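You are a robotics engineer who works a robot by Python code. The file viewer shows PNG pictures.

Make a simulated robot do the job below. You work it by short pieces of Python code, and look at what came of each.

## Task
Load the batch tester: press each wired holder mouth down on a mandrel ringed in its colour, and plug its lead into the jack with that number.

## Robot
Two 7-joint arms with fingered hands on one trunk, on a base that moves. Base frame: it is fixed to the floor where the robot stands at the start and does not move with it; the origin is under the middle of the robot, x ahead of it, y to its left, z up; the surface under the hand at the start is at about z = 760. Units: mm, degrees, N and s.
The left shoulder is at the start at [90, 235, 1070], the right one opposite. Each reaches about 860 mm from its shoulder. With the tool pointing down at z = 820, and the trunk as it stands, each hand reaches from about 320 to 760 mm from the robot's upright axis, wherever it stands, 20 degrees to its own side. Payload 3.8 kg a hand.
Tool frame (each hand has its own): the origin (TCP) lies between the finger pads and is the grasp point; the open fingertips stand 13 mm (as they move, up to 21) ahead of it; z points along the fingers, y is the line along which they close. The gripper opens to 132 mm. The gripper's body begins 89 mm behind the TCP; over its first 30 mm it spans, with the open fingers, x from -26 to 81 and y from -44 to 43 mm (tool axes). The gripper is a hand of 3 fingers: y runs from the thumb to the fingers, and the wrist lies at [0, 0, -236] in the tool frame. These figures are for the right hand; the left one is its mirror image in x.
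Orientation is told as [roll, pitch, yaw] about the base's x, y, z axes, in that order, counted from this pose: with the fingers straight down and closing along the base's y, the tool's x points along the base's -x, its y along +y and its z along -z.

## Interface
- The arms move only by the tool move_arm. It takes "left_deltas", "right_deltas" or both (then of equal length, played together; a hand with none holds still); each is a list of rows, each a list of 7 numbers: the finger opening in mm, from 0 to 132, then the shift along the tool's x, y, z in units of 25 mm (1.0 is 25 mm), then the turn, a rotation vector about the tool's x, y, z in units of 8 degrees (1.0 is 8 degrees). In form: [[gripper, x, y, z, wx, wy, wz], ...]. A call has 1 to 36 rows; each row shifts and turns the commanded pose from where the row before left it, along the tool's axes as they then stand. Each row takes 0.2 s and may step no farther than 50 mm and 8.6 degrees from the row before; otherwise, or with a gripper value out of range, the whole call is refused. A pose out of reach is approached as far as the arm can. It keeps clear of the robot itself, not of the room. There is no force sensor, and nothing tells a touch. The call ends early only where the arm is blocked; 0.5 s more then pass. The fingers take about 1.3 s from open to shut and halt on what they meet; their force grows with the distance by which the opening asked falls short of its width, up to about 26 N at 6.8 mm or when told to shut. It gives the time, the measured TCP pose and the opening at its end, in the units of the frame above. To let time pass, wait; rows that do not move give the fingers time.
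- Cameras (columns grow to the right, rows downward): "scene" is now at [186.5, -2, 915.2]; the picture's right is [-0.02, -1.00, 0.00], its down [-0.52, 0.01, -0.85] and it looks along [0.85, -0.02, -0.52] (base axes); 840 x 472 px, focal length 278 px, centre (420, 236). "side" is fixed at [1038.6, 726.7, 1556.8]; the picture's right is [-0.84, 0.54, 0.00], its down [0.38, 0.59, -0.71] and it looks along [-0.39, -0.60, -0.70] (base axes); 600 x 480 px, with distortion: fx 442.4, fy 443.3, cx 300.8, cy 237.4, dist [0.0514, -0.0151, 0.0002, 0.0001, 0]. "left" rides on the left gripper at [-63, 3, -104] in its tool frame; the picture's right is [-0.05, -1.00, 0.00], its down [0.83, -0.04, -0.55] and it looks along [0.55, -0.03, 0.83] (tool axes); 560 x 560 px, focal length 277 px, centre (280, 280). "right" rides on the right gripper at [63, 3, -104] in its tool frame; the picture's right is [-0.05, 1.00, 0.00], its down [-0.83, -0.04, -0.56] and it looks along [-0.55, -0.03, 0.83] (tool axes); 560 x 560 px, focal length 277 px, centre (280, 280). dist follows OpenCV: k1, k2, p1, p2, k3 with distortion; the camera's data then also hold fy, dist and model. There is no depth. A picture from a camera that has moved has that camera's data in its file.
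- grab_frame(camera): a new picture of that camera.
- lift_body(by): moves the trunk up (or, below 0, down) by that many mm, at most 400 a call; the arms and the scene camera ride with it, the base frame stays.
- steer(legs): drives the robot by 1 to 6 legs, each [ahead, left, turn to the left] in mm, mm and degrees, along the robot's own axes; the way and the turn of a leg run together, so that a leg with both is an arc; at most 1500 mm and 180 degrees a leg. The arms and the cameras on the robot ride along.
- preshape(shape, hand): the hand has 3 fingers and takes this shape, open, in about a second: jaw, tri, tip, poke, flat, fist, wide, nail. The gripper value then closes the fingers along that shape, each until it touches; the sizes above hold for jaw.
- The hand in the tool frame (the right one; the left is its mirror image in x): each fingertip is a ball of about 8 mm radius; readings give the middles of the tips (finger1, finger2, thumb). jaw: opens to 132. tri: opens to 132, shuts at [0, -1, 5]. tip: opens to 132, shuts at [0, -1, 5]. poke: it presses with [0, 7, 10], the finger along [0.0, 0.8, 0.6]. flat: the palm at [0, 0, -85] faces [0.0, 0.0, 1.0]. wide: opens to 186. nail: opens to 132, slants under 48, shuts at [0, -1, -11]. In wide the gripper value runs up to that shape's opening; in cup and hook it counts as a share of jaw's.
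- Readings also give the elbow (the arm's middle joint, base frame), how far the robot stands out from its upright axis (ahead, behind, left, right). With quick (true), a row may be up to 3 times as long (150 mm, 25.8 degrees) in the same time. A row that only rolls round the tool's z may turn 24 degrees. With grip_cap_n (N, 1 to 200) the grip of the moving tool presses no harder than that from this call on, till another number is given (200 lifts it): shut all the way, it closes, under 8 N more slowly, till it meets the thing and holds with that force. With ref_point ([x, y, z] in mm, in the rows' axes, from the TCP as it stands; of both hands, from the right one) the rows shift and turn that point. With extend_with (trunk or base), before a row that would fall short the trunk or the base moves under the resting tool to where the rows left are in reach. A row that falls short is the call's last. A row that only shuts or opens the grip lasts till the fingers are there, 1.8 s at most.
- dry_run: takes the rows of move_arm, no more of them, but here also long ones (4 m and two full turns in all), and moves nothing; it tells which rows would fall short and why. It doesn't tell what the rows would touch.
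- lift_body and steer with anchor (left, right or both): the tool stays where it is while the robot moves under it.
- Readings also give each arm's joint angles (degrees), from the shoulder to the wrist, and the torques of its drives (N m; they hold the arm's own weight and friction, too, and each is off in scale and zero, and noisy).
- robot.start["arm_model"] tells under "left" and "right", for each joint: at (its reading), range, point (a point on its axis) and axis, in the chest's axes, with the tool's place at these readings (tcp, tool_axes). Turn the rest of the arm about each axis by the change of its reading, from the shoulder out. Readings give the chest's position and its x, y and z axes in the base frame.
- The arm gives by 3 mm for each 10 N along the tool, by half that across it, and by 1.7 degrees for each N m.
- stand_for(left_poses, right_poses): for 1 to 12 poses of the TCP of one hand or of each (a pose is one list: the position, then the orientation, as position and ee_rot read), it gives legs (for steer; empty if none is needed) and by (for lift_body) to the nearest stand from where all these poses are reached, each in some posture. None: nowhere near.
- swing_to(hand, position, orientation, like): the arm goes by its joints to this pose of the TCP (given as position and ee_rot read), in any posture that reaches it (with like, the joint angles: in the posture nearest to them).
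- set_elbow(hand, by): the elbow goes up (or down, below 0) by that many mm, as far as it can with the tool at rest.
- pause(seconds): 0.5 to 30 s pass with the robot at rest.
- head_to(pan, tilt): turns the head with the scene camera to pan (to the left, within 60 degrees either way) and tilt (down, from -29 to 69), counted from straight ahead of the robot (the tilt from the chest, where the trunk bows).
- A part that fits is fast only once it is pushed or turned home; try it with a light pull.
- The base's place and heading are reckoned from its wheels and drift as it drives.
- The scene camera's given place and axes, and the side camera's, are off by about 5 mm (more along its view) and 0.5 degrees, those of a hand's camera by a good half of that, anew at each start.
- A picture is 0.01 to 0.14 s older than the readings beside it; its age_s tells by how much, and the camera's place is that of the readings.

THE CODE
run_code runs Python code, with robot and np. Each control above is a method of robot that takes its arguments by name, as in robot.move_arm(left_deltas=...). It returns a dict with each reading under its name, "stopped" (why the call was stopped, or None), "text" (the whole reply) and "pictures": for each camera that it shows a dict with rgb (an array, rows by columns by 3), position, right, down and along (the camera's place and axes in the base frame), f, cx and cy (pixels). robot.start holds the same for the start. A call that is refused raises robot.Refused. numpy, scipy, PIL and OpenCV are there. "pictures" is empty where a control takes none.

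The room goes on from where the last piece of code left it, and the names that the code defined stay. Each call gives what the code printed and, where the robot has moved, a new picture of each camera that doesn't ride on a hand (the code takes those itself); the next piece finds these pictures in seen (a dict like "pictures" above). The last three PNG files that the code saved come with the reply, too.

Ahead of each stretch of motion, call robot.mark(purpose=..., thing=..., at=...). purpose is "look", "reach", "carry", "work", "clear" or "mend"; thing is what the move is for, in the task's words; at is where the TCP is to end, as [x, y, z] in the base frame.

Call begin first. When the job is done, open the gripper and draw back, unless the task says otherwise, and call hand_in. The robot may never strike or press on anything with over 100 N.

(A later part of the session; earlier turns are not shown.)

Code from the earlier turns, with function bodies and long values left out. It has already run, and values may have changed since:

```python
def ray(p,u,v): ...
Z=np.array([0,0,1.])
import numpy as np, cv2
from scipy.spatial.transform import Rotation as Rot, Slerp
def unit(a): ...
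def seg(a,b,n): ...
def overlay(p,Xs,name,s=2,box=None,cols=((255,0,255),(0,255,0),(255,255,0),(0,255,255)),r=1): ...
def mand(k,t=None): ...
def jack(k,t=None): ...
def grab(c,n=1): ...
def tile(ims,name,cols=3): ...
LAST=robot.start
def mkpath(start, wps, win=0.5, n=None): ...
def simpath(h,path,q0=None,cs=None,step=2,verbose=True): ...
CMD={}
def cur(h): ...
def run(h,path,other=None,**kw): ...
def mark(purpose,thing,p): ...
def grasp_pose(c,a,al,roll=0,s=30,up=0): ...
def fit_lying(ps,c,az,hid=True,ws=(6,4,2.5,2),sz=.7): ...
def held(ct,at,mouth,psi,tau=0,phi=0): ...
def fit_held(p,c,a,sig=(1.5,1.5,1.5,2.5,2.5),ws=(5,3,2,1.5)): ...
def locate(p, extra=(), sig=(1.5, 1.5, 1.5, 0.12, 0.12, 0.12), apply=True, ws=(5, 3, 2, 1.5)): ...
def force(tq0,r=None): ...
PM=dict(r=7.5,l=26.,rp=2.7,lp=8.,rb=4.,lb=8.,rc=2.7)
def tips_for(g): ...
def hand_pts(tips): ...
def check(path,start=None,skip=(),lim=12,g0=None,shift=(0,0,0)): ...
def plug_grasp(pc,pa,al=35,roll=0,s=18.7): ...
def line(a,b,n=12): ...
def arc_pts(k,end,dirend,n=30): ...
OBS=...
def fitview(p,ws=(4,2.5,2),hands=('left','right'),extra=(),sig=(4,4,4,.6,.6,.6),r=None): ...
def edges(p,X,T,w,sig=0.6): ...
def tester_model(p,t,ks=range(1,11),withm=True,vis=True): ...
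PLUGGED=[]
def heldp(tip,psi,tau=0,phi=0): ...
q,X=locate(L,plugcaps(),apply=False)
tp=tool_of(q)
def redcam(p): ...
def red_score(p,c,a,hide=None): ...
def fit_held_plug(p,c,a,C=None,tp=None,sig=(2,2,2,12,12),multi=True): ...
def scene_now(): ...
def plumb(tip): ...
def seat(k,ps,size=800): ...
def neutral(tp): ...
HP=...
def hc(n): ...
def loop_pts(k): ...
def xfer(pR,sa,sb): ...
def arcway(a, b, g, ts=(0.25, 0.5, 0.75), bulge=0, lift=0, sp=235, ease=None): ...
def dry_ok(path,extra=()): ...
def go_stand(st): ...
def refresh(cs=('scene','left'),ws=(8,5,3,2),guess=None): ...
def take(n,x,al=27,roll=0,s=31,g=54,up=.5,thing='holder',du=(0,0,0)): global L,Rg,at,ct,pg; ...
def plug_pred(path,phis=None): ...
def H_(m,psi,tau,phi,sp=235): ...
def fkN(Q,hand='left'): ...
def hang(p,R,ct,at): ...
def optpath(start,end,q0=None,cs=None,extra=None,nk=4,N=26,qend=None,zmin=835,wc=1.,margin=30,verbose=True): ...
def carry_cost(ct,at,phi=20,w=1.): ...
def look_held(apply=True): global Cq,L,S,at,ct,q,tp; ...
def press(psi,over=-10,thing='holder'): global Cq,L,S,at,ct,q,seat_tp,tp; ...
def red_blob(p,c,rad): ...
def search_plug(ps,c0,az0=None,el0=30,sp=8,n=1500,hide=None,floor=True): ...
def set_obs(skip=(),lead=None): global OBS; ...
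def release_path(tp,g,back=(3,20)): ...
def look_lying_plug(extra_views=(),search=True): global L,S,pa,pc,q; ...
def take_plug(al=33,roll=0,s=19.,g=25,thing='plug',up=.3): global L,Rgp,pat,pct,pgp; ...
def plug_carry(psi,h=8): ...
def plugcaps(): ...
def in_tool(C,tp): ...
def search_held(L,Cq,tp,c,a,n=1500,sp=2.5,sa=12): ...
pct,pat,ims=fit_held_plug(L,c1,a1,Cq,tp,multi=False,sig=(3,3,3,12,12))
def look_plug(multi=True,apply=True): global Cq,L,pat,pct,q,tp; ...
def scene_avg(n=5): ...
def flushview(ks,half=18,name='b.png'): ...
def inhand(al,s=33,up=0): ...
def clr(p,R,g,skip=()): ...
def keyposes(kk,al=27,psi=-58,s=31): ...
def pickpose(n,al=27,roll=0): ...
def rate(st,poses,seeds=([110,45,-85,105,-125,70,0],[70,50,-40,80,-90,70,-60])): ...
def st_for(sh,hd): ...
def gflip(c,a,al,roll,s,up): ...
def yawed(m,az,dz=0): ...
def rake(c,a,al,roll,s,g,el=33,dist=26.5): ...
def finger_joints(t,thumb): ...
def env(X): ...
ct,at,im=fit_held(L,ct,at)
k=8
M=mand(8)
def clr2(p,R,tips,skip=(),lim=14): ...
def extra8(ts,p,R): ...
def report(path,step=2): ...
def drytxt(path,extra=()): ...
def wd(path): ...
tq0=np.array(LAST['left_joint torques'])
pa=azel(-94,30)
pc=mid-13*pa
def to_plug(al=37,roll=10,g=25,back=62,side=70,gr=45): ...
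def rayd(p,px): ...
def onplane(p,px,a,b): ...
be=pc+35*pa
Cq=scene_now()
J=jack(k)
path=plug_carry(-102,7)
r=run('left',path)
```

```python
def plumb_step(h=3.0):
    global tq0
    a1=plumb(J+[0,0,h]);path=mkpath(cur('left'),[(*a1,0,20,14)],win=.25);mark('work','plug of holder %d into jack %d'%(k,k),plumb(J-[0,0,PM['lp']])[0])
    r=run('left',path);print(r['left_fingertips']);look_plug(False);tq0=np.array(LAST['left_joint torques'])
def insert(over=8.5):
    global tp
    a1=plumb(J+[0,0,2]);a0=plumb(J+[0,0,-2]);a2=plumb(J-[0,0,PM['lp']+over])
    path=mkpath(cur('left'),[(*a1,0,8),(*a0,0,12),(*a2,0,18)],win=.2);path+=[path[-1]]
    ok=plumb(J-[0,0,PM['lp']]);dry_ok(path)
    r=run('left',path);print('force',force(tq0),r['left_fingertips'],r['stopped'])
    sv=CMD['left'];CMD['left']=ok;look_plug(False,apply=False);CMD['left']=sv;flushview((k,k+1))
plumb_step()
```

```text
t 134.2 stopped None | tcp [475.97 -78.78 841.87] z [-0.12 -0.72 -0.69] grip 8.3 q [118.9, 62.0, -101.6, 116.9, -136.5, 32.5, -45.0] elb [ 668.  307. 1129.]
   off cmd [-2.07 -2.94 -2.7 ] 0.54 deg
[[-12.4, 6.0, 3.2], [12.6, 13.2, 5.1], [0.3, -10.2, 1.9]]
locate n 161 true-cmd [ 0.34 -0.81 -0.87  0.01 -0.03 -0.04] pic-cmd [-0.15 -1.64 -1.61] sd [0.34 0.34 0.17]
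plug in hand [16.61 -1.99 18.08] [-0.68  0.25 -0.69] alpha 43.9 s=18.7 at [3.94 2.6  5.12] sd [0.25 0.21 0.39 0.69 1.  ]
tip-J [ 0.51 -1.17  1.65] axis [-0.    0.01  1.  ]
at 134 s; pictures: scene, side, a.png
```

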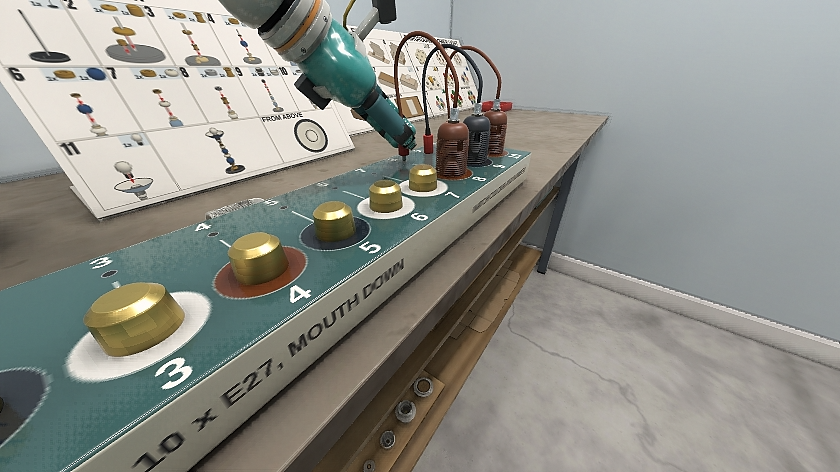

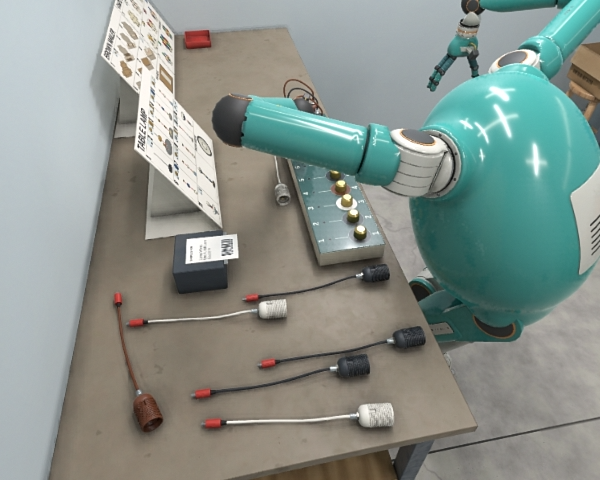

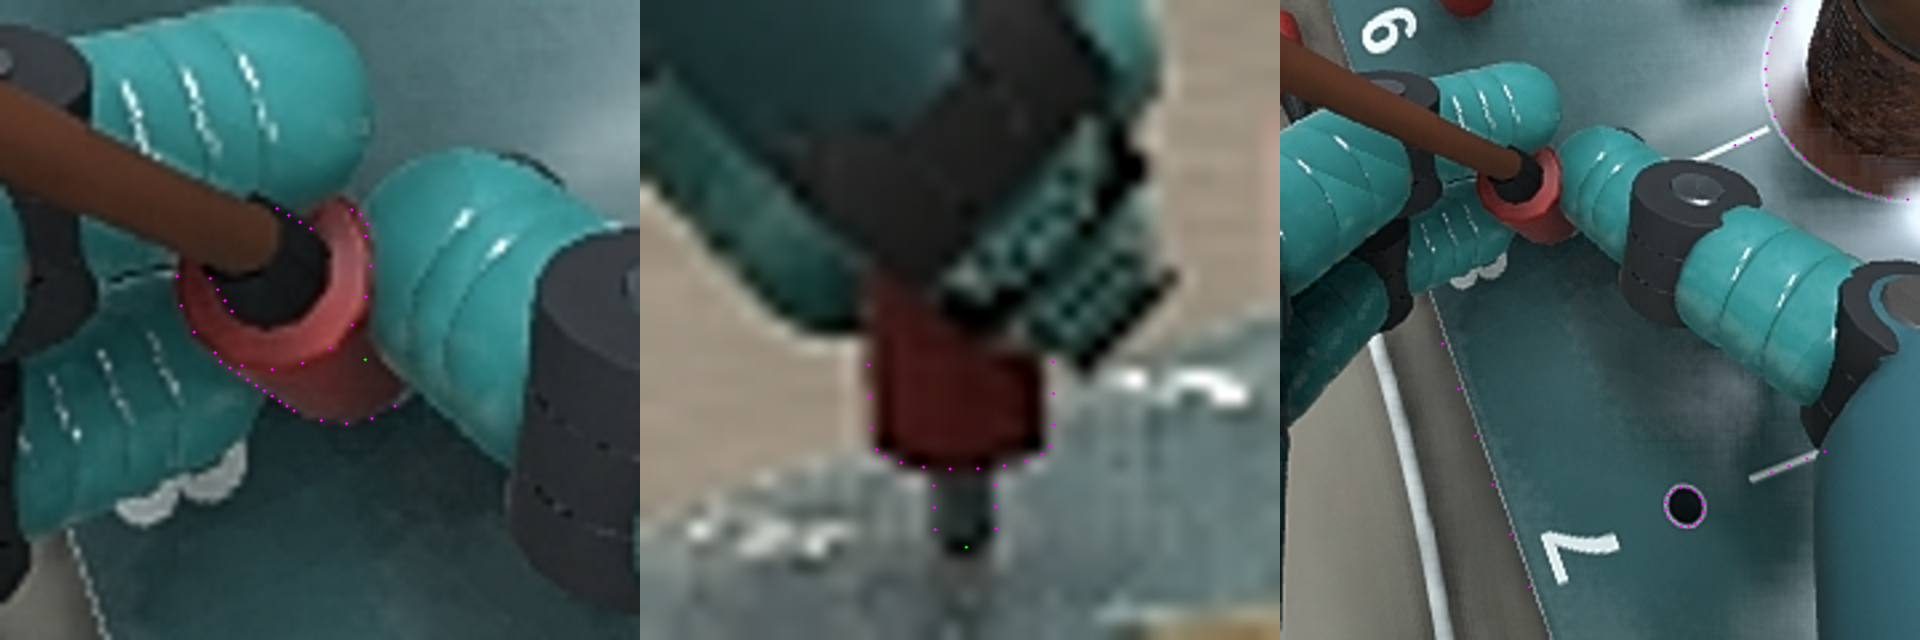

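```python
def insert(over=8.5):
    global tp
    p_,R_=cur('left');h=min(2,(p_+R_@(pct-PM['lp']*pat)-J)[2])
    a1=plumb(J+[0,0,h]);a0=plumb(J+[0,0,-2]);a2=plumb(J-[0,0,PM['lp']+over])
    path=mkpath(cur('left'),[(*a1,0,8),(*a0,0,12),(*a2,0,18)],win=.2);path+=[path[-1]]
    ok=plumb(J-[0,0,PM['lp']]);dry_ok(path)
    r=run('left',path);print('force',force(tq0),r['left_fingertips'],r['stopped'])
    sv=CMD['left'];CMD['left']=ok;look_plug(False,apply=False);CMD['left']=sv;flushview((k,k+1))
insert(8.5)
```

```text
9 rows: every row is in reach
t 136.1 stopped None | tcp [474.44 -78.71 831.37] z [-0.12 -0.72 -0.69] grip 9.1 q [118.1, 60.9, -102.9, 116.3, -139.9, 31.7, -42.2] elb [ 667.  305. 1121.]
   off cmd [-3.45 -3.01  6.2 ] 0.78 deg
force [ 0.08  0.14 14.8 ] [[-12.4, 6.0, 3.2], [12.6, 13.2, 5.1], [-0.6, -9.4, 2.1]] None
locate n 161 true-cmd [-1.12 -0.94 -0.85 -0.26 -0.07 -0.02] pic-cmd [-1.38 -2.35 -1.43] sd [0.31 0.3  0.16]
plug in hand [16.78 -1.75 17.02] [-0.69  0.26 -0.67] alpha 42.3 s=18.7 at [3.85 3.18 4.45] sd [0.25 0.19 0.39 0.71 0.95]
tip-J [-0.72 -0.08 -8.57] axis [ 0.01 -0.03  1.  ]
at 136 s; pictures: scene, side, a.png, b.png
```

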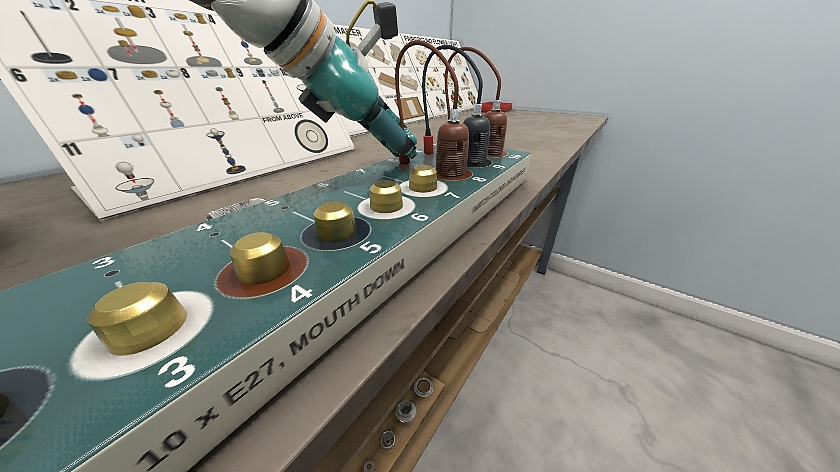

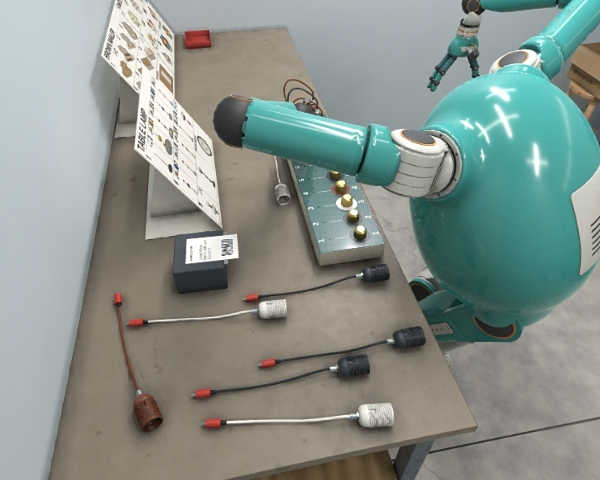

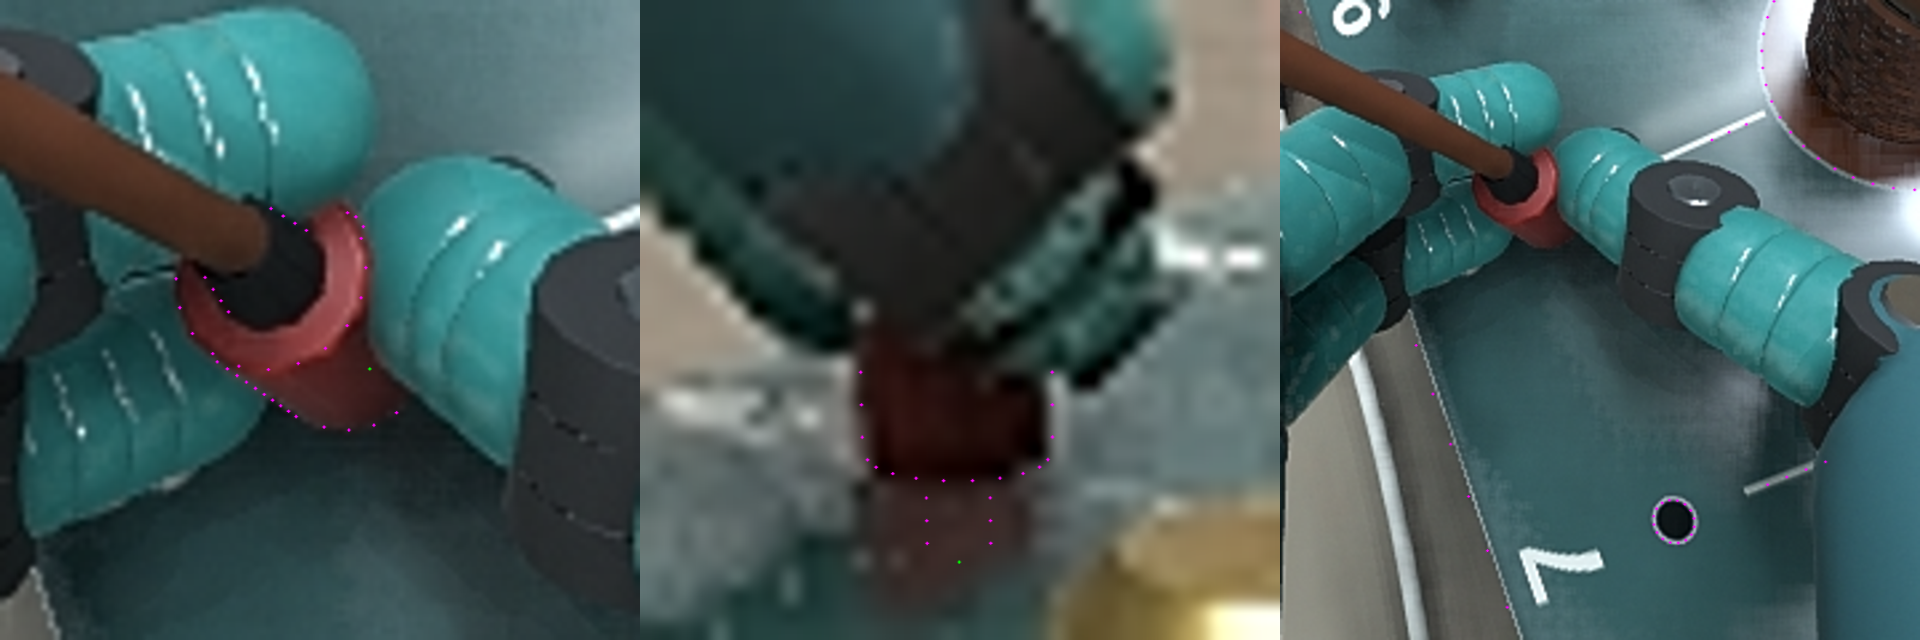

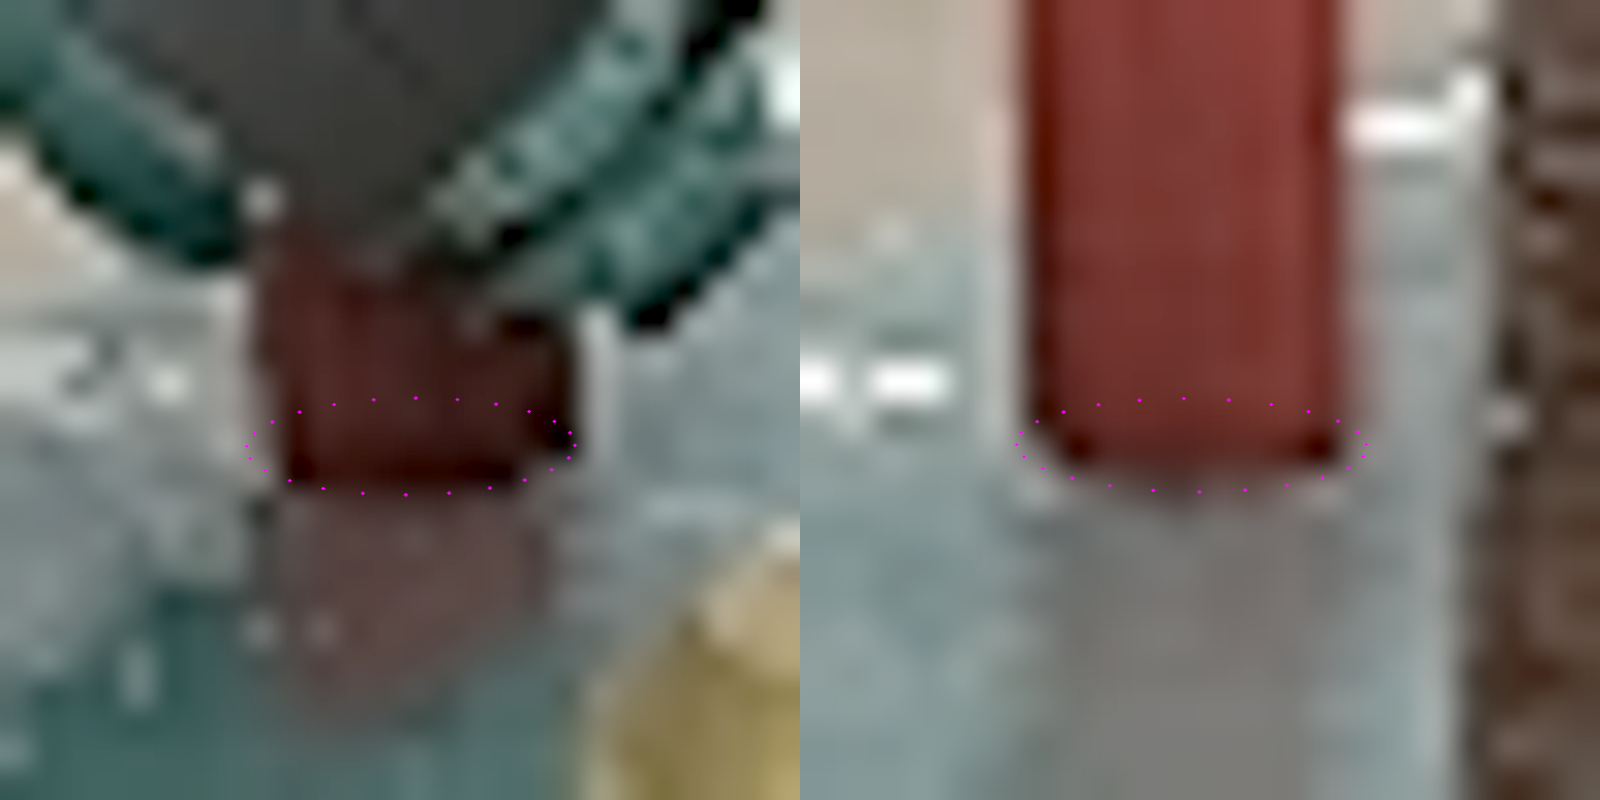

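```python
PLUGGED.append(8);set_obs(skip=('W3',));OBS.pop('W3lead',None);OBS.pop('W3plug',None)
c,a=hc('W3');res=[]
def mins(p,R,g):
    sp=hand_pts(tips_for(g));X=p+sp[:,:3]@R.T;e=env(X);return (e['tester']-sp[:,3]).min()-1,(e['table']-sp[:,3]).min()+.5
for al in (22,27):
  for g in (46,54,62,72,84):
    for roll in (2,5,8,11,14,17):
      for up in (0,2):
        p,R=grasp_pose(c,a,al,roll,31,up);off=g/2+8.6-28.3;p0=p+np.array([off,0,0])
        o=mins(p0,R,g);cl=mins(p0,R,32);res.append((min(*o,*cl),al,g,roll,up,round(off,1),np.round(o,1),np.round(cl,1)))
for g in (46,54,62,72,84):
    for r_ in sorted([r_ for r_ in res if r_[2]==g],key=lambda r_:-r_[0])[:3]: print(r_)
```

```text
(np.float64(1.1761302950593517), 22, 46, 14, 2, 3.3, array([3.3, 1.2]), array([7.4, 2.9]))
(np.float64(1.1154982750270062), 22, 46, 11, 2, 3.3, array([1.1, 2.7]), array([4.8, 4.1]))
(np.float64(0.751104092269065), 27, 46, 11, 2, 3.3, array([0.8, 1.8]), array([4.1, 3.1]))
(np.float64(1.960739393288918), 22, 54, 11, 2, 7.3, array([2.5, 2. ]), array([8.4, 4.1]))
(np.float64(1.0291858538747647), 27, 54, 11, 2, 7.3, array([2.1, 1. ]), array([7.7, 3.1]))
(np.float64(0.5095758903823739), 22, 54, 8, 2, 7.3, array([0.5, 3.7]), array([5.9, 5.3]))
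(np.float64(1.8285676851495367), 22, 62, 8, 2, 11.3, array([1.8, 3.2]), array([9.5, 5.3]))
(np.float64(1.614455857732013), 27, 62, 8, 2, 11.3, array([1.6, 2.2]), array([8.5, 4.3]))
(np.float64(1.1975034117828045), 22, 62, 11, 2, 11.3, array([3.9, 1.2]), array([12.1,  4.1]))
(np.float64(2.491284197368145), 22, 72, 8, 2, 16.3, array([3.5, 2.5]), array([12.8,  5.3]))
(np.float64(1.708908152805666), 22, 72, 5, 2, 16.3, array([1.7, 4.8]), array([9.3, 6.5]))
(np.float64(1.551530551625433), 27, 72, 8, 2, 16.3, array([3.2, 1.6]), array([10.7,  4.3]))
(np.float64(3.6574425801967667), 22, 84, 5, 2, 22.3, array([3.7, 4.2]), array([13.5,  6.5]))
(np.float64(3.300149396361917), 27, 84, 5, 2, 22.3, array([3.6, 3.3]), array([11.8,  5.6]))
(np.float64(2.2455273490115815), 22, 84, 5, 0, 22.3, array([3.6, 2.2]), array([12.3,  4.5]))
at 136 s; pictures: none, as the robot has not moved
```

```python
set_obs()
pg,Rg=grasp_pose(c,a,24,10,31,1.5);pg=pg+[8,0,0];pre=pg-62*Rg[:,2]
path1,pn,Rn=release_path(tp,26);Rm=Slerp([0,1],Rot.from_matrix([Rn,Rg]));f=lambda t:Rm(t).as_matrix()
wps=[(pn-40*Rn[:,2],Rn,26,110),(pn-55*Rn[:,2]+[30,45,8],f(.35),56,200),(pre+[-12,-12,22],f(.9),56,200),(pre,Rg,56,120)]
path=mkpath((pn,Rn),wps,win=.45);check(path,start=(pn,Rn),g0=26,lim=20);dry_ok(path1+path,[(pg-30*Rg[:,2],Rg,56),(pg,Rg,56)])
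mark('clear','plug of holder 8',pn);run('left',path1)
mark('reach','white holder behind the tester',pg);r=run('left',path)
L=grab('left');q,X=locate(L,sig=(2.5,2.5,2.5,.15,.15,.15),ws=(9,5,3,1.5));x,sd,im=fit_lying([q],c,HP['W3'][2]);print(x,sd)
tile([overlay(q,[X,seg([515,0,809.4],[515,200,809.4],21)[0]],None,1.7)]+(im if isinstance(im,list) else [im]),'a.png')
```

```text
hand clearance {'tester': (7.6, 0, [0, -22, 4]), 'm7': (16.9, 0, [11, -61, -40]), 'loop8': (-1.6, 1, [-12, 21, 5]), 'plug8': (5.0, 0, [12, 21, 5])}
17 rows: every row is in reach
t 137.6 stopped None | tcp [475.13 -76.85 832.87] z [-0.12 -0.71 -0.69] grip 27.2 q [118.8, 61.1, -103.3, 116.4, -138.5, 31.6, -42.8] elb [ 664.  306. 1129.]
   off cmd [-2.76 -1.14  0.05] 0.48 deg
t 140.8 stopped None | tcp [573.07  82.93 839.37] z [-0.16  0.4  -0.9 ] grip 55.6 q [130.0, 52.0, -114.8, 81.3, -51.9, 86.8, -85.7] elb [ 629.  262. 1170.]
   off cmd [-2.91  0.04 -0.84] 0.32 deg
locate n 231 true-cmd [-3.19  1.11 -1.19 -0.08  0.05  0.27] pic-cmd [-0.79  1.22 -0.35] sd [0.61 0.51 0.43]
[557.06 138.56 778.41 -90.97] [0.19 0.51 0.43 0.19]
at 141 s; pictures: scene, side, a.png
```

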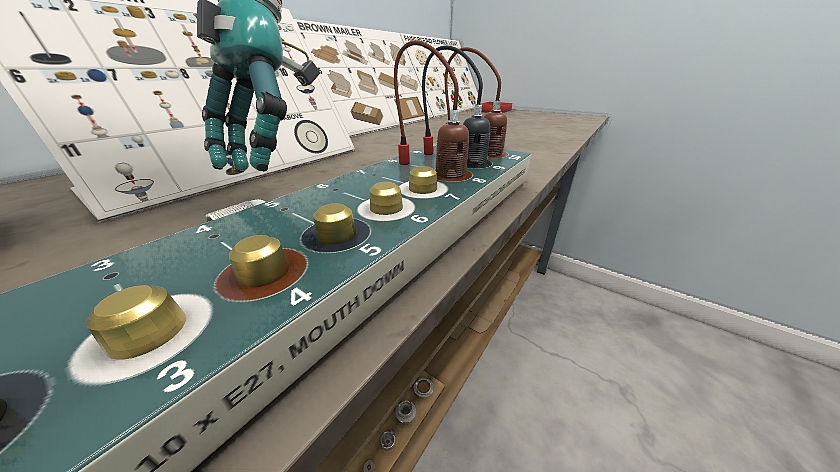

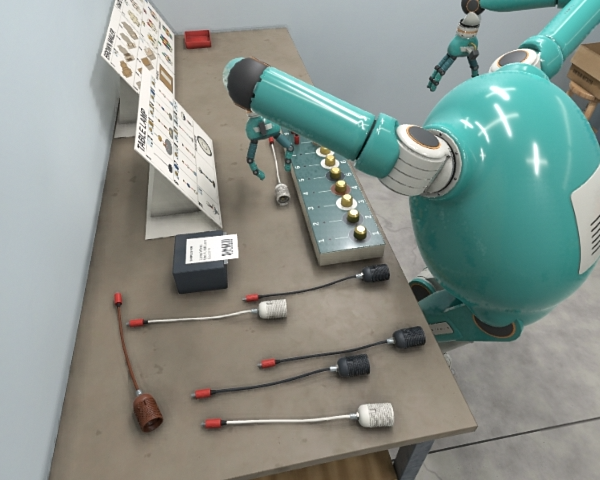

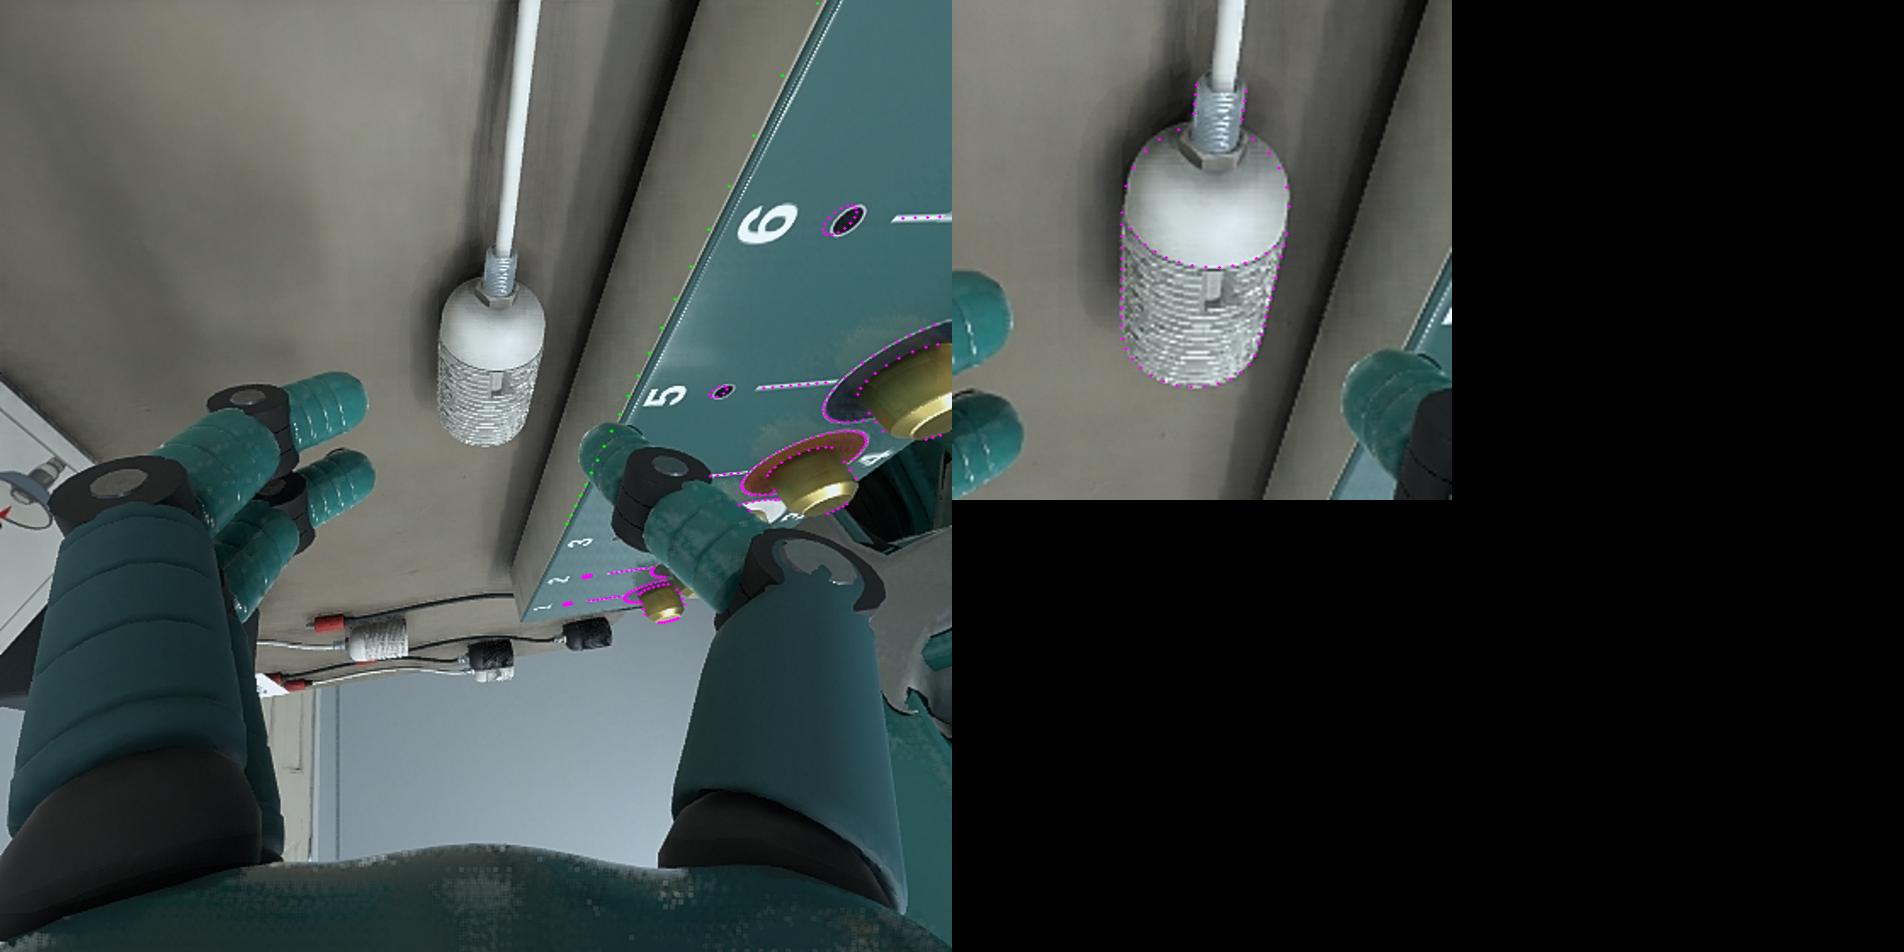

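```python
im=take('W3',x,24,10,32,56,up=1.5,thing='white holder behind the tester',du=(8.7,0,0));tile([overlay(L,[],None,1.4),im],'a.png')
```

```text
hand clearance {'tester': (2.3, 4, [0, -45, -22]), 'table': (0.9, 4, [-12, 36, 5])}
7 rows: every row is in reach
t 143.6 stopped None | tcp [566.61 101.55 784.37] z [-0.15  0.41 -0.9 ] grip 31.1 q [127.0, 51.6, -118.5, 85.7, -53.9, 79.1, -85.3] elb [ 634.  260. 1146.]
   off cmd [ 0.67 -3.1   0.09] 0.33 deg
[[-11.2, 23.8, 5.5], [11.8, 23.6, 5.4], [-0.6, -24.8, 3.8]]
held change [ 0.24  0.56 -0.02  0.16  0.64] sd [0.75 0.14 0.92 0.52 0.26] -> [28.09 -7.41 20.44] [-0.91 -0.01 -0.41] alpha 24.2 mid [ 0.72 -7.74  8.16]
at 144 s; pictures: scene, side, a.png
```

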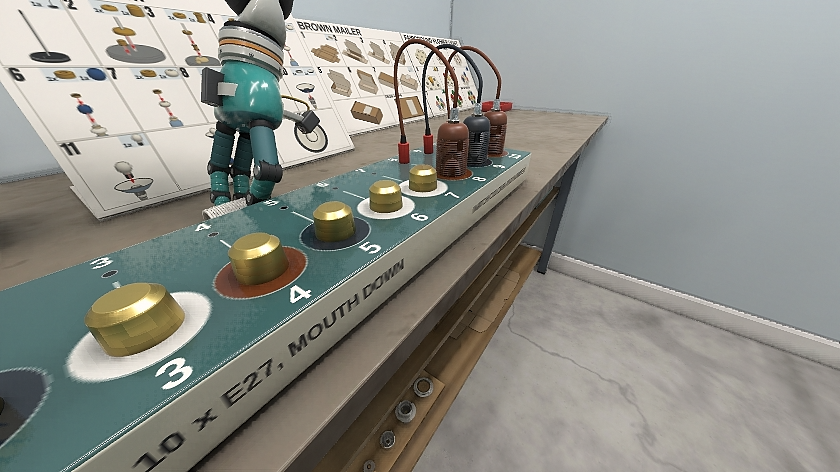

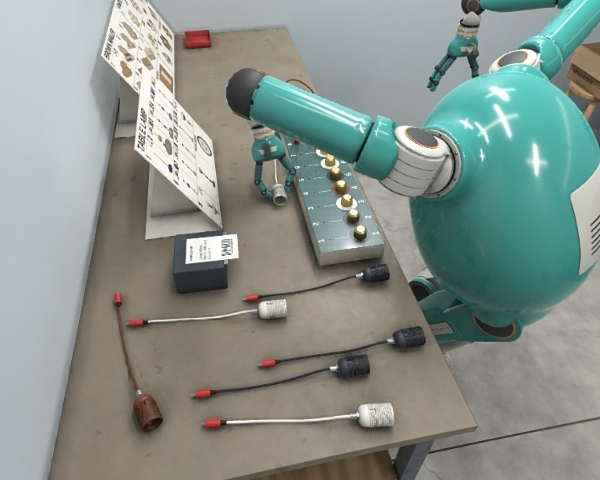

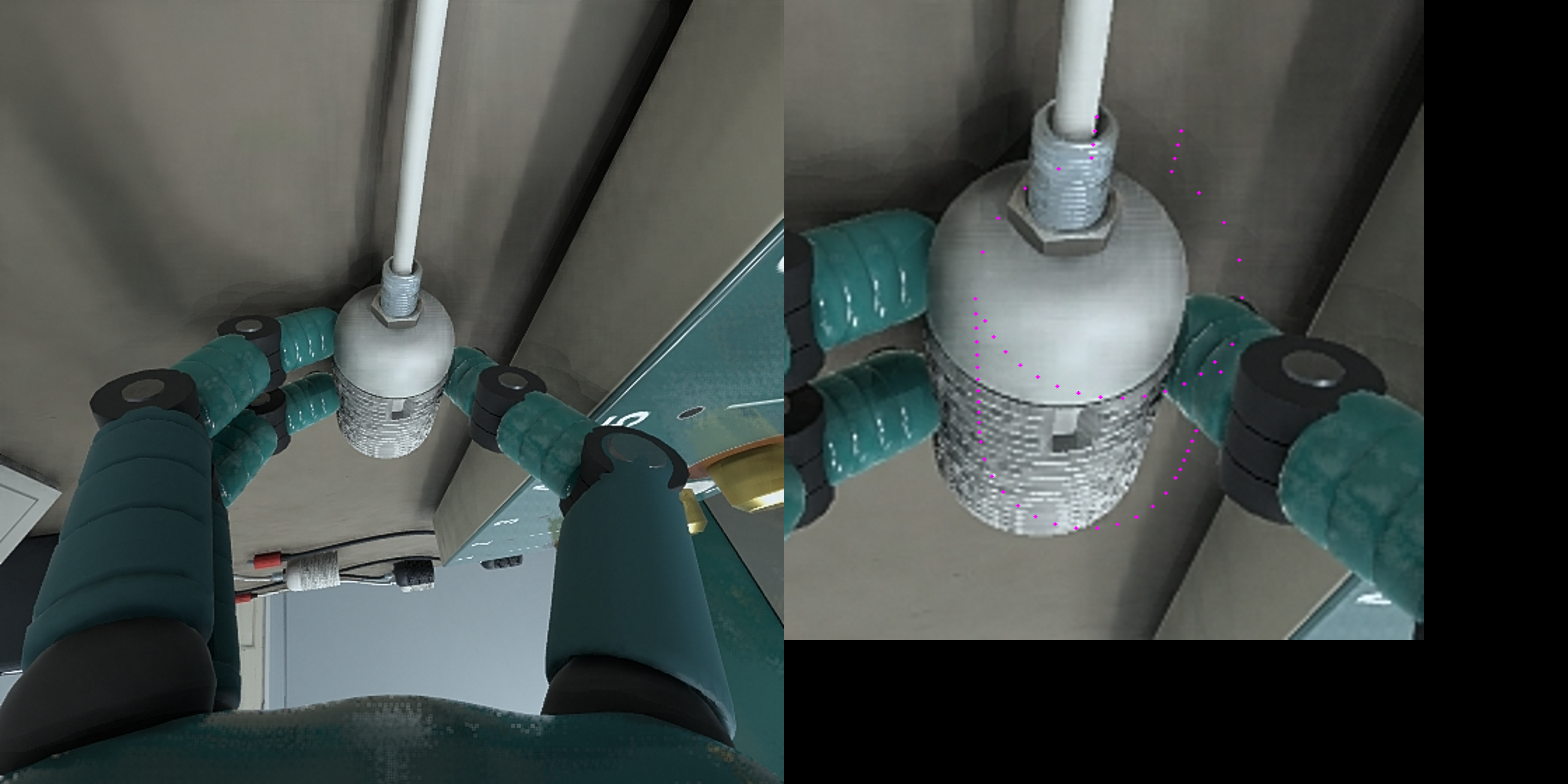

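```python
def refit(al,s=31):
    global ct,at,L
    L=grab('left');a0=np.array([-np.cos(np.radians(al)),0,-np.sin(np.radians(al))]);t=np.array(LAST['left_fingertips']);a0[1]=(t[0,1]-t[1,1])/26;a0=unit(a0)
    ct,at,im=fit_held(L,np.array([0,0,6.])-s*a0,a0,sig=(2,2,2,3,3));ct,at,im=fit_held(L,ct,at);return im
tile([refit(24,32)],'a.png');k=7;M=mand(k);set_obs()
up=(pg+[7,-10,45],Rg)
w=[H_([572,85,920],-66,66,-66),H_([528,45,985],-34,48,-22),H_([478,30,948],-38,28,17,200),H_(M+[32,28,62],-53,12,28,150),H_(M+[0,0,30],-58,0,0,80)]
path=mkpath(cur('left'),[(*up,0,120)]+w,win=.6);print(len(path),wd(path),drytxt(path,[(*held(ct,at,M-[0,0,6],-58),0)]));report(path,2);simpath('left',path,step=3);check(path,lim=30,g0=32)
```

```text
held change [ 0.28  0.02  0.93 -0.64  1.9 ] sd [0.55 0.07 0.63 0.31 0.15] -> [29.63  0.77 19.64] [-0.92 -0.03 -0.4 ] alpha 23.4 mid [2.1  0.   7.74]
held change [ 0.26 -0.01  0.32 -0.09 -0.03] sd [0.52 0.07 0.6  0.3  0.15] -> [29.91  0.74 19.92] [-0.92 -0.03 -0.4 ] alpha 23.3 mid [ 2.37 -0.01  8.06]
26 [519, 523, 509, 487, 466, 443, 422, 368, 301, 268, 272, 295, 312] left hand would fall short: row 19 (row 19: joint 1, 4 at its end (1 is at the shoulder); short by 11.0 mm and 2.0 degrees; another posture of the arm reaches the last pose; with extend_with the robot looks for a place from which the rows are in reach)
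0 [566. 104. 787.] tau 90 az -93 plug [558. -47. 545.] tester 44
2 [571.  97. 819.] tau 90 az -92 plug [565. -55. 578.] tester 51
4 [576.  83. 864.] tau 83 az -84 plug [593. -75. 631.] tester 79
6 [581.  68. 910.] tau 73 az -73 plug [630. -94. 689.] board 88
8 [579.  56. 949.] tau 64 az -61 plug [664. -99. 740.] board 59
10 [567.  48. 977.] tau 56 az -46 plug [690. -80. 779.] board 41
12 [ 553.   41. 1003.] tau 50 az -29 plug [709. -46. 814.] board 42
14 [ 530.   38. 1003.] tau 40 az -14 plug [702.  -7. 827.] board 54
16 [501.  39. 986.] tau 30 az 5 plug [669.  50. 825.] board 82
18 [470.  31. 951.] tau 21 az 18 plug [624.  75. 802.] tester 110
20 [441.  17. 908.] tau 12 az 25 plug [578.  74. 771.] tester 64
22 [419.   0. 888.] tau 5 az 27 plug [548.  57. 759.] tester 34
24 [404. -12. 876.] tau 0 az 26 plug [530.  41. 752.] tester 16
2 [571.  97. 819.] [ 130.   53. -118.   86.  -53.   82.  -85.] e0.0 ('tester', 'cam', 85) [ 632.  267. 1169.]
5 [579.  76. 887.] [ 141.   61. -118.   94.  -55.   77.  -69.] e0.0 ('tester', 'hand', 167) [ 635.  311. 1220.]
8 [579.  56. 949.] [ 152.   67. -119.  103.  -61.   70.  -44.] e0.0 ('trunk', 'upper', 172) [ 628.  353. 1260.]
11 [560.  44. 990.] [ 156.   70. -115.  111.  -71.   68.  -11.] e0.0 ('trunk', 'upper', 174) [ 624.  375. 1274.]
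14 [ 530.   38. 1003.] [ 156.   70. -108.  127.  -92.   69.   26.] e0.0 ('trunk', 'fore', 171) [ 623.  376. 1276.]
17 [485.  36. 972.] [ 154.   56. -113.  144. -126.   80.   66.] e0.2 ('trunk', 'fore', 71) [ 590.  304. 1281.]
20 [441.  17. 908.] [ 146.   32. -121.  143. -145.   95.   74.] e0.0 ('trunk', 'fore', 24) [ 524.  193. 1234.]
23 [410.  -7. 880.] [ 145.   21. -123.  135. -143.   96.   69.] e0.0 ('trunk', 'fore', 17) [ 474.  157. 1213.]
25 [403. -13. 875.] [ 145.   18. -123.  134. -142.   95.   68.] e0.0 ('trunk', 'fore', 17) [ 463.  151. 1210.]
hand clearance {'table': (3.8, 0, [-12, 24, 5]), 'tester': (8.8, 0, [0, -40, -28]), 'm7': (24.5, 25, [12, 24, 5])}
at 144 s; pictures: scene, side, a.png
```

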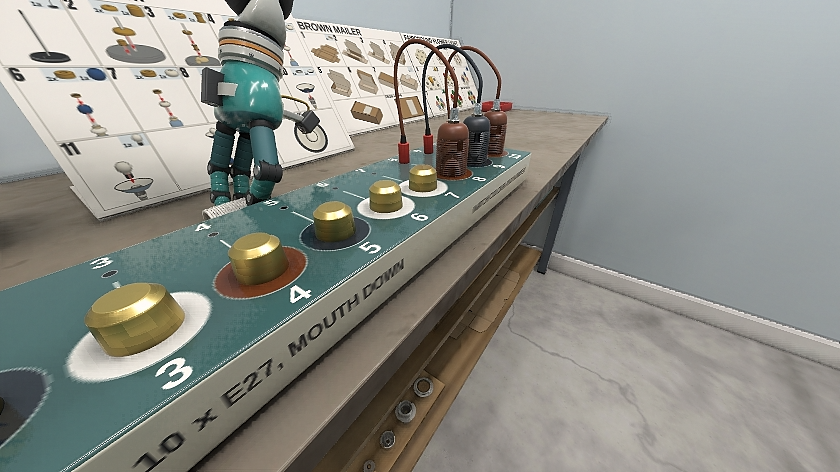

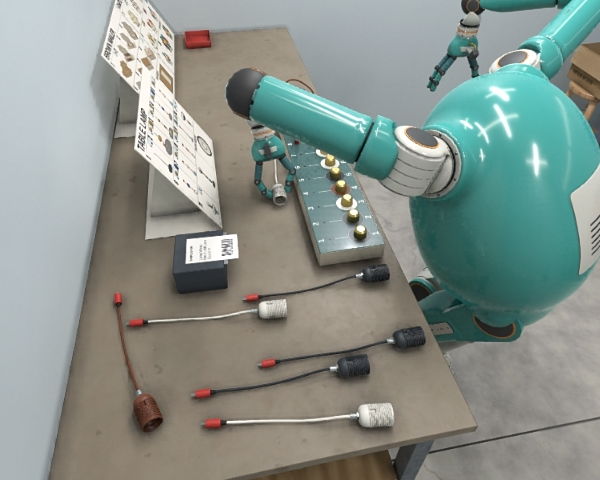

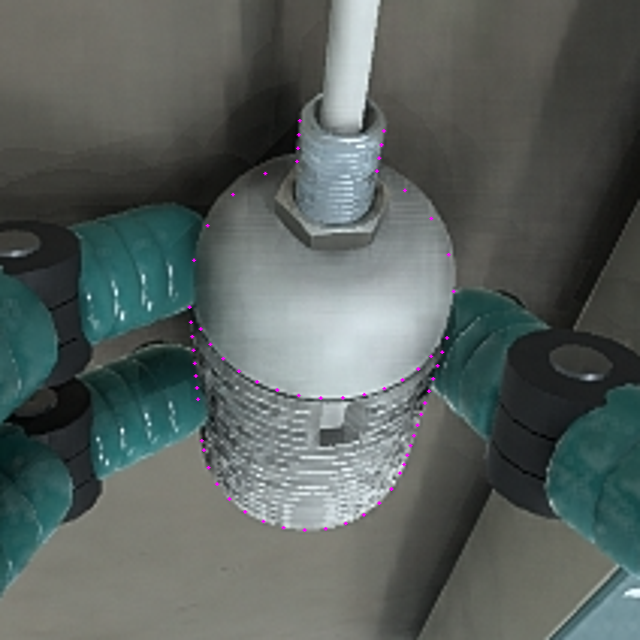

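```python
w=[H_([570,75,920],-66,66,-66),H_([522,20,985],-30,49,-20),H_([478,-2,948],-26,30,18,200),H_(M+[30,10,64],-44,13,32,150),H_(M+[0,0,30],-56,0,0,80)]
path=mkpath(cur('left'),[(*up,0,120)]+w,win=.6);print(len(path),wd(path));report(path,2);simpath('left',path,step=3);check(path,lim=30,g0=32);dry_ok(path,[(*held(ct,at,M-[0,0,6],-56),0)])
assert min(wd(path))>290
mark('carry','white holder to mandrel 7',path[-1][0]);r=run('left',path);print(r['left_fingertips'])
look_held();tq0=np.array(LAST['left_joint torques'])
```

```text
26 [519, 523, 512, 493, 477, 461, 450, 418, 366, 330, 311, 314, 319]
0 [566. 104. 787.] tau 90 az -93 plug [558. -47. 545.] tester 44
2 [571.  97. 818.] tau 90 az -92 plug [565. -55. 577.] tester 51
4 [576.  80. 863.] tau 84 az -84 plug [591. -78. 630.] tester 77
6 [579.  62. 908.] tau 74 az -74 plug [ 627. -100.  687.] board 91
8 [578.  45. 947.] tau 64 az -62 plug [ 661. -110.  737.] board 62
10 [565.  32. 973.] tau 58 az -47 plug [686. -97. 773.] board 43
12 [551.  20. 998.] tau 52 az -30 plug [705. -70. 807.] board 42
14 [ 531.   12. 1005.] tau 44 az -14 plug [704. -34. 824.] board 52
16 [503.   8. 989.] tau 33 az 5 plug [676.  19. 823.] board 75
18 [474.   5. 958.] tau 24 az 19 plug [630.  52. 805.] board 106
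20 [444.   1. 916.] tau 14 az 26 plug [583.  63. 776.] tester 69
22 [420.  -6. 890.] tau 6 az 29 plug [548.  57. 760.] tester 34
24 [404. -12. 876.] tau 0 az 26 plug [529.  42. 752.] tester 15
2 [571.  97. 818.] [ 130.   53. -118.   85.  -53.   82.  -85.] e0.0 ('tester', 'cam', 85) [ 632.  267. 1169.]
5 [578.  71. 886.] [ 140.   60. -118.   92.  -54.   77.  -69.] e0.0 ('tester', 'hand', 165) [ 633.  305. 1218.]
8 [578.  45. 947.] [ 151.   64. -119.  100.  -60.   70.  -45.] e0.0 ('trunk', 'upper', 169) [ 624.  339. 1259.]
11 [558.  26. 986.] [ 156.   65. -116.  106.  -67.   68.  -14.] e0.0 ('trunk', 'upper', 168) [ 613.  349. 1279.]
14 [ 531.   12. 1005.] [ 157.   62. -110.  115.  -83.   70.   22.] e0.0 ('trunk', 'upper', 165) [ 604.  341. 1287.]
17 [489.   7. 977.] [ 155.   50. -110.  130. -110.   79.   62.] e0.0 ('trunk', 'fore', 103) [ 569.  279. 1287.]
20 [444.   1. 916.] [ 149.   30. -117.  136. -131.   92.   76.] e0.0 ('trunk', 'fore', 36) [ 505.  190. 1247.]
23 [410. -10. 881.] [ 148.   18. -123.  133. -138.   94.   72.] e0.0 ('trunk', 'fore', 18) [ 455.  154. 1222.]
25 [403. -13. 875.] [ 148.   16. -124.  132. -138.   94.   71.] e0.0 ('trunk', 'fore', 16) [ 444.  149. 1219.]
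hand clearance {'table': (3.8, 0, [-12, 24, 5]), 'tester': (8.8, 0, [0, -40, -28]), 'm7': (24.5, 25, [12, 24, 5]), 'm6': (29.7, 25, [12, 39, -13])}
26 rows: every row is in reach
t 149.3 stopped None | tcp [402.35 -15.11 873.17] z [ 0.52 -0.76 -0.39] grip 30.1 q [146.0, 16.8, -122.5, 132.0, -139.2, 95.4, 68.3] elb [ 453.  149. 1209.]
   off cmd [-0.69 -2.42 -1.59] 0.45 deg
[[-12.3, 21.6, 4.3], [12.1, 23.5, 4.9], [0.3, -23.0, 3.8]]
held change [ 0.41 -0.02  1.64  4.43 -1.01] sd [0.53 0.08 0.61 0.35 0.17] -> [29.34  0.18 23.65] [-0.89 -0.01 -0.46] alpha 27.7 mid [ 2.78 -0.03  9.7 ]
locate n 148 true-cmd [ 2.17 -0.02 -0.83  0.   -0.12 -0.02] pic-cmd [ 2.3  -1.99 -0.74] sd [0.35 0.37 0.17]
mouth-M [ 3.84 -3.36 28.25] axis [-0.03  0.07  1.  ]
at 149 s; pictures: scene, side, a.png, b.png
```

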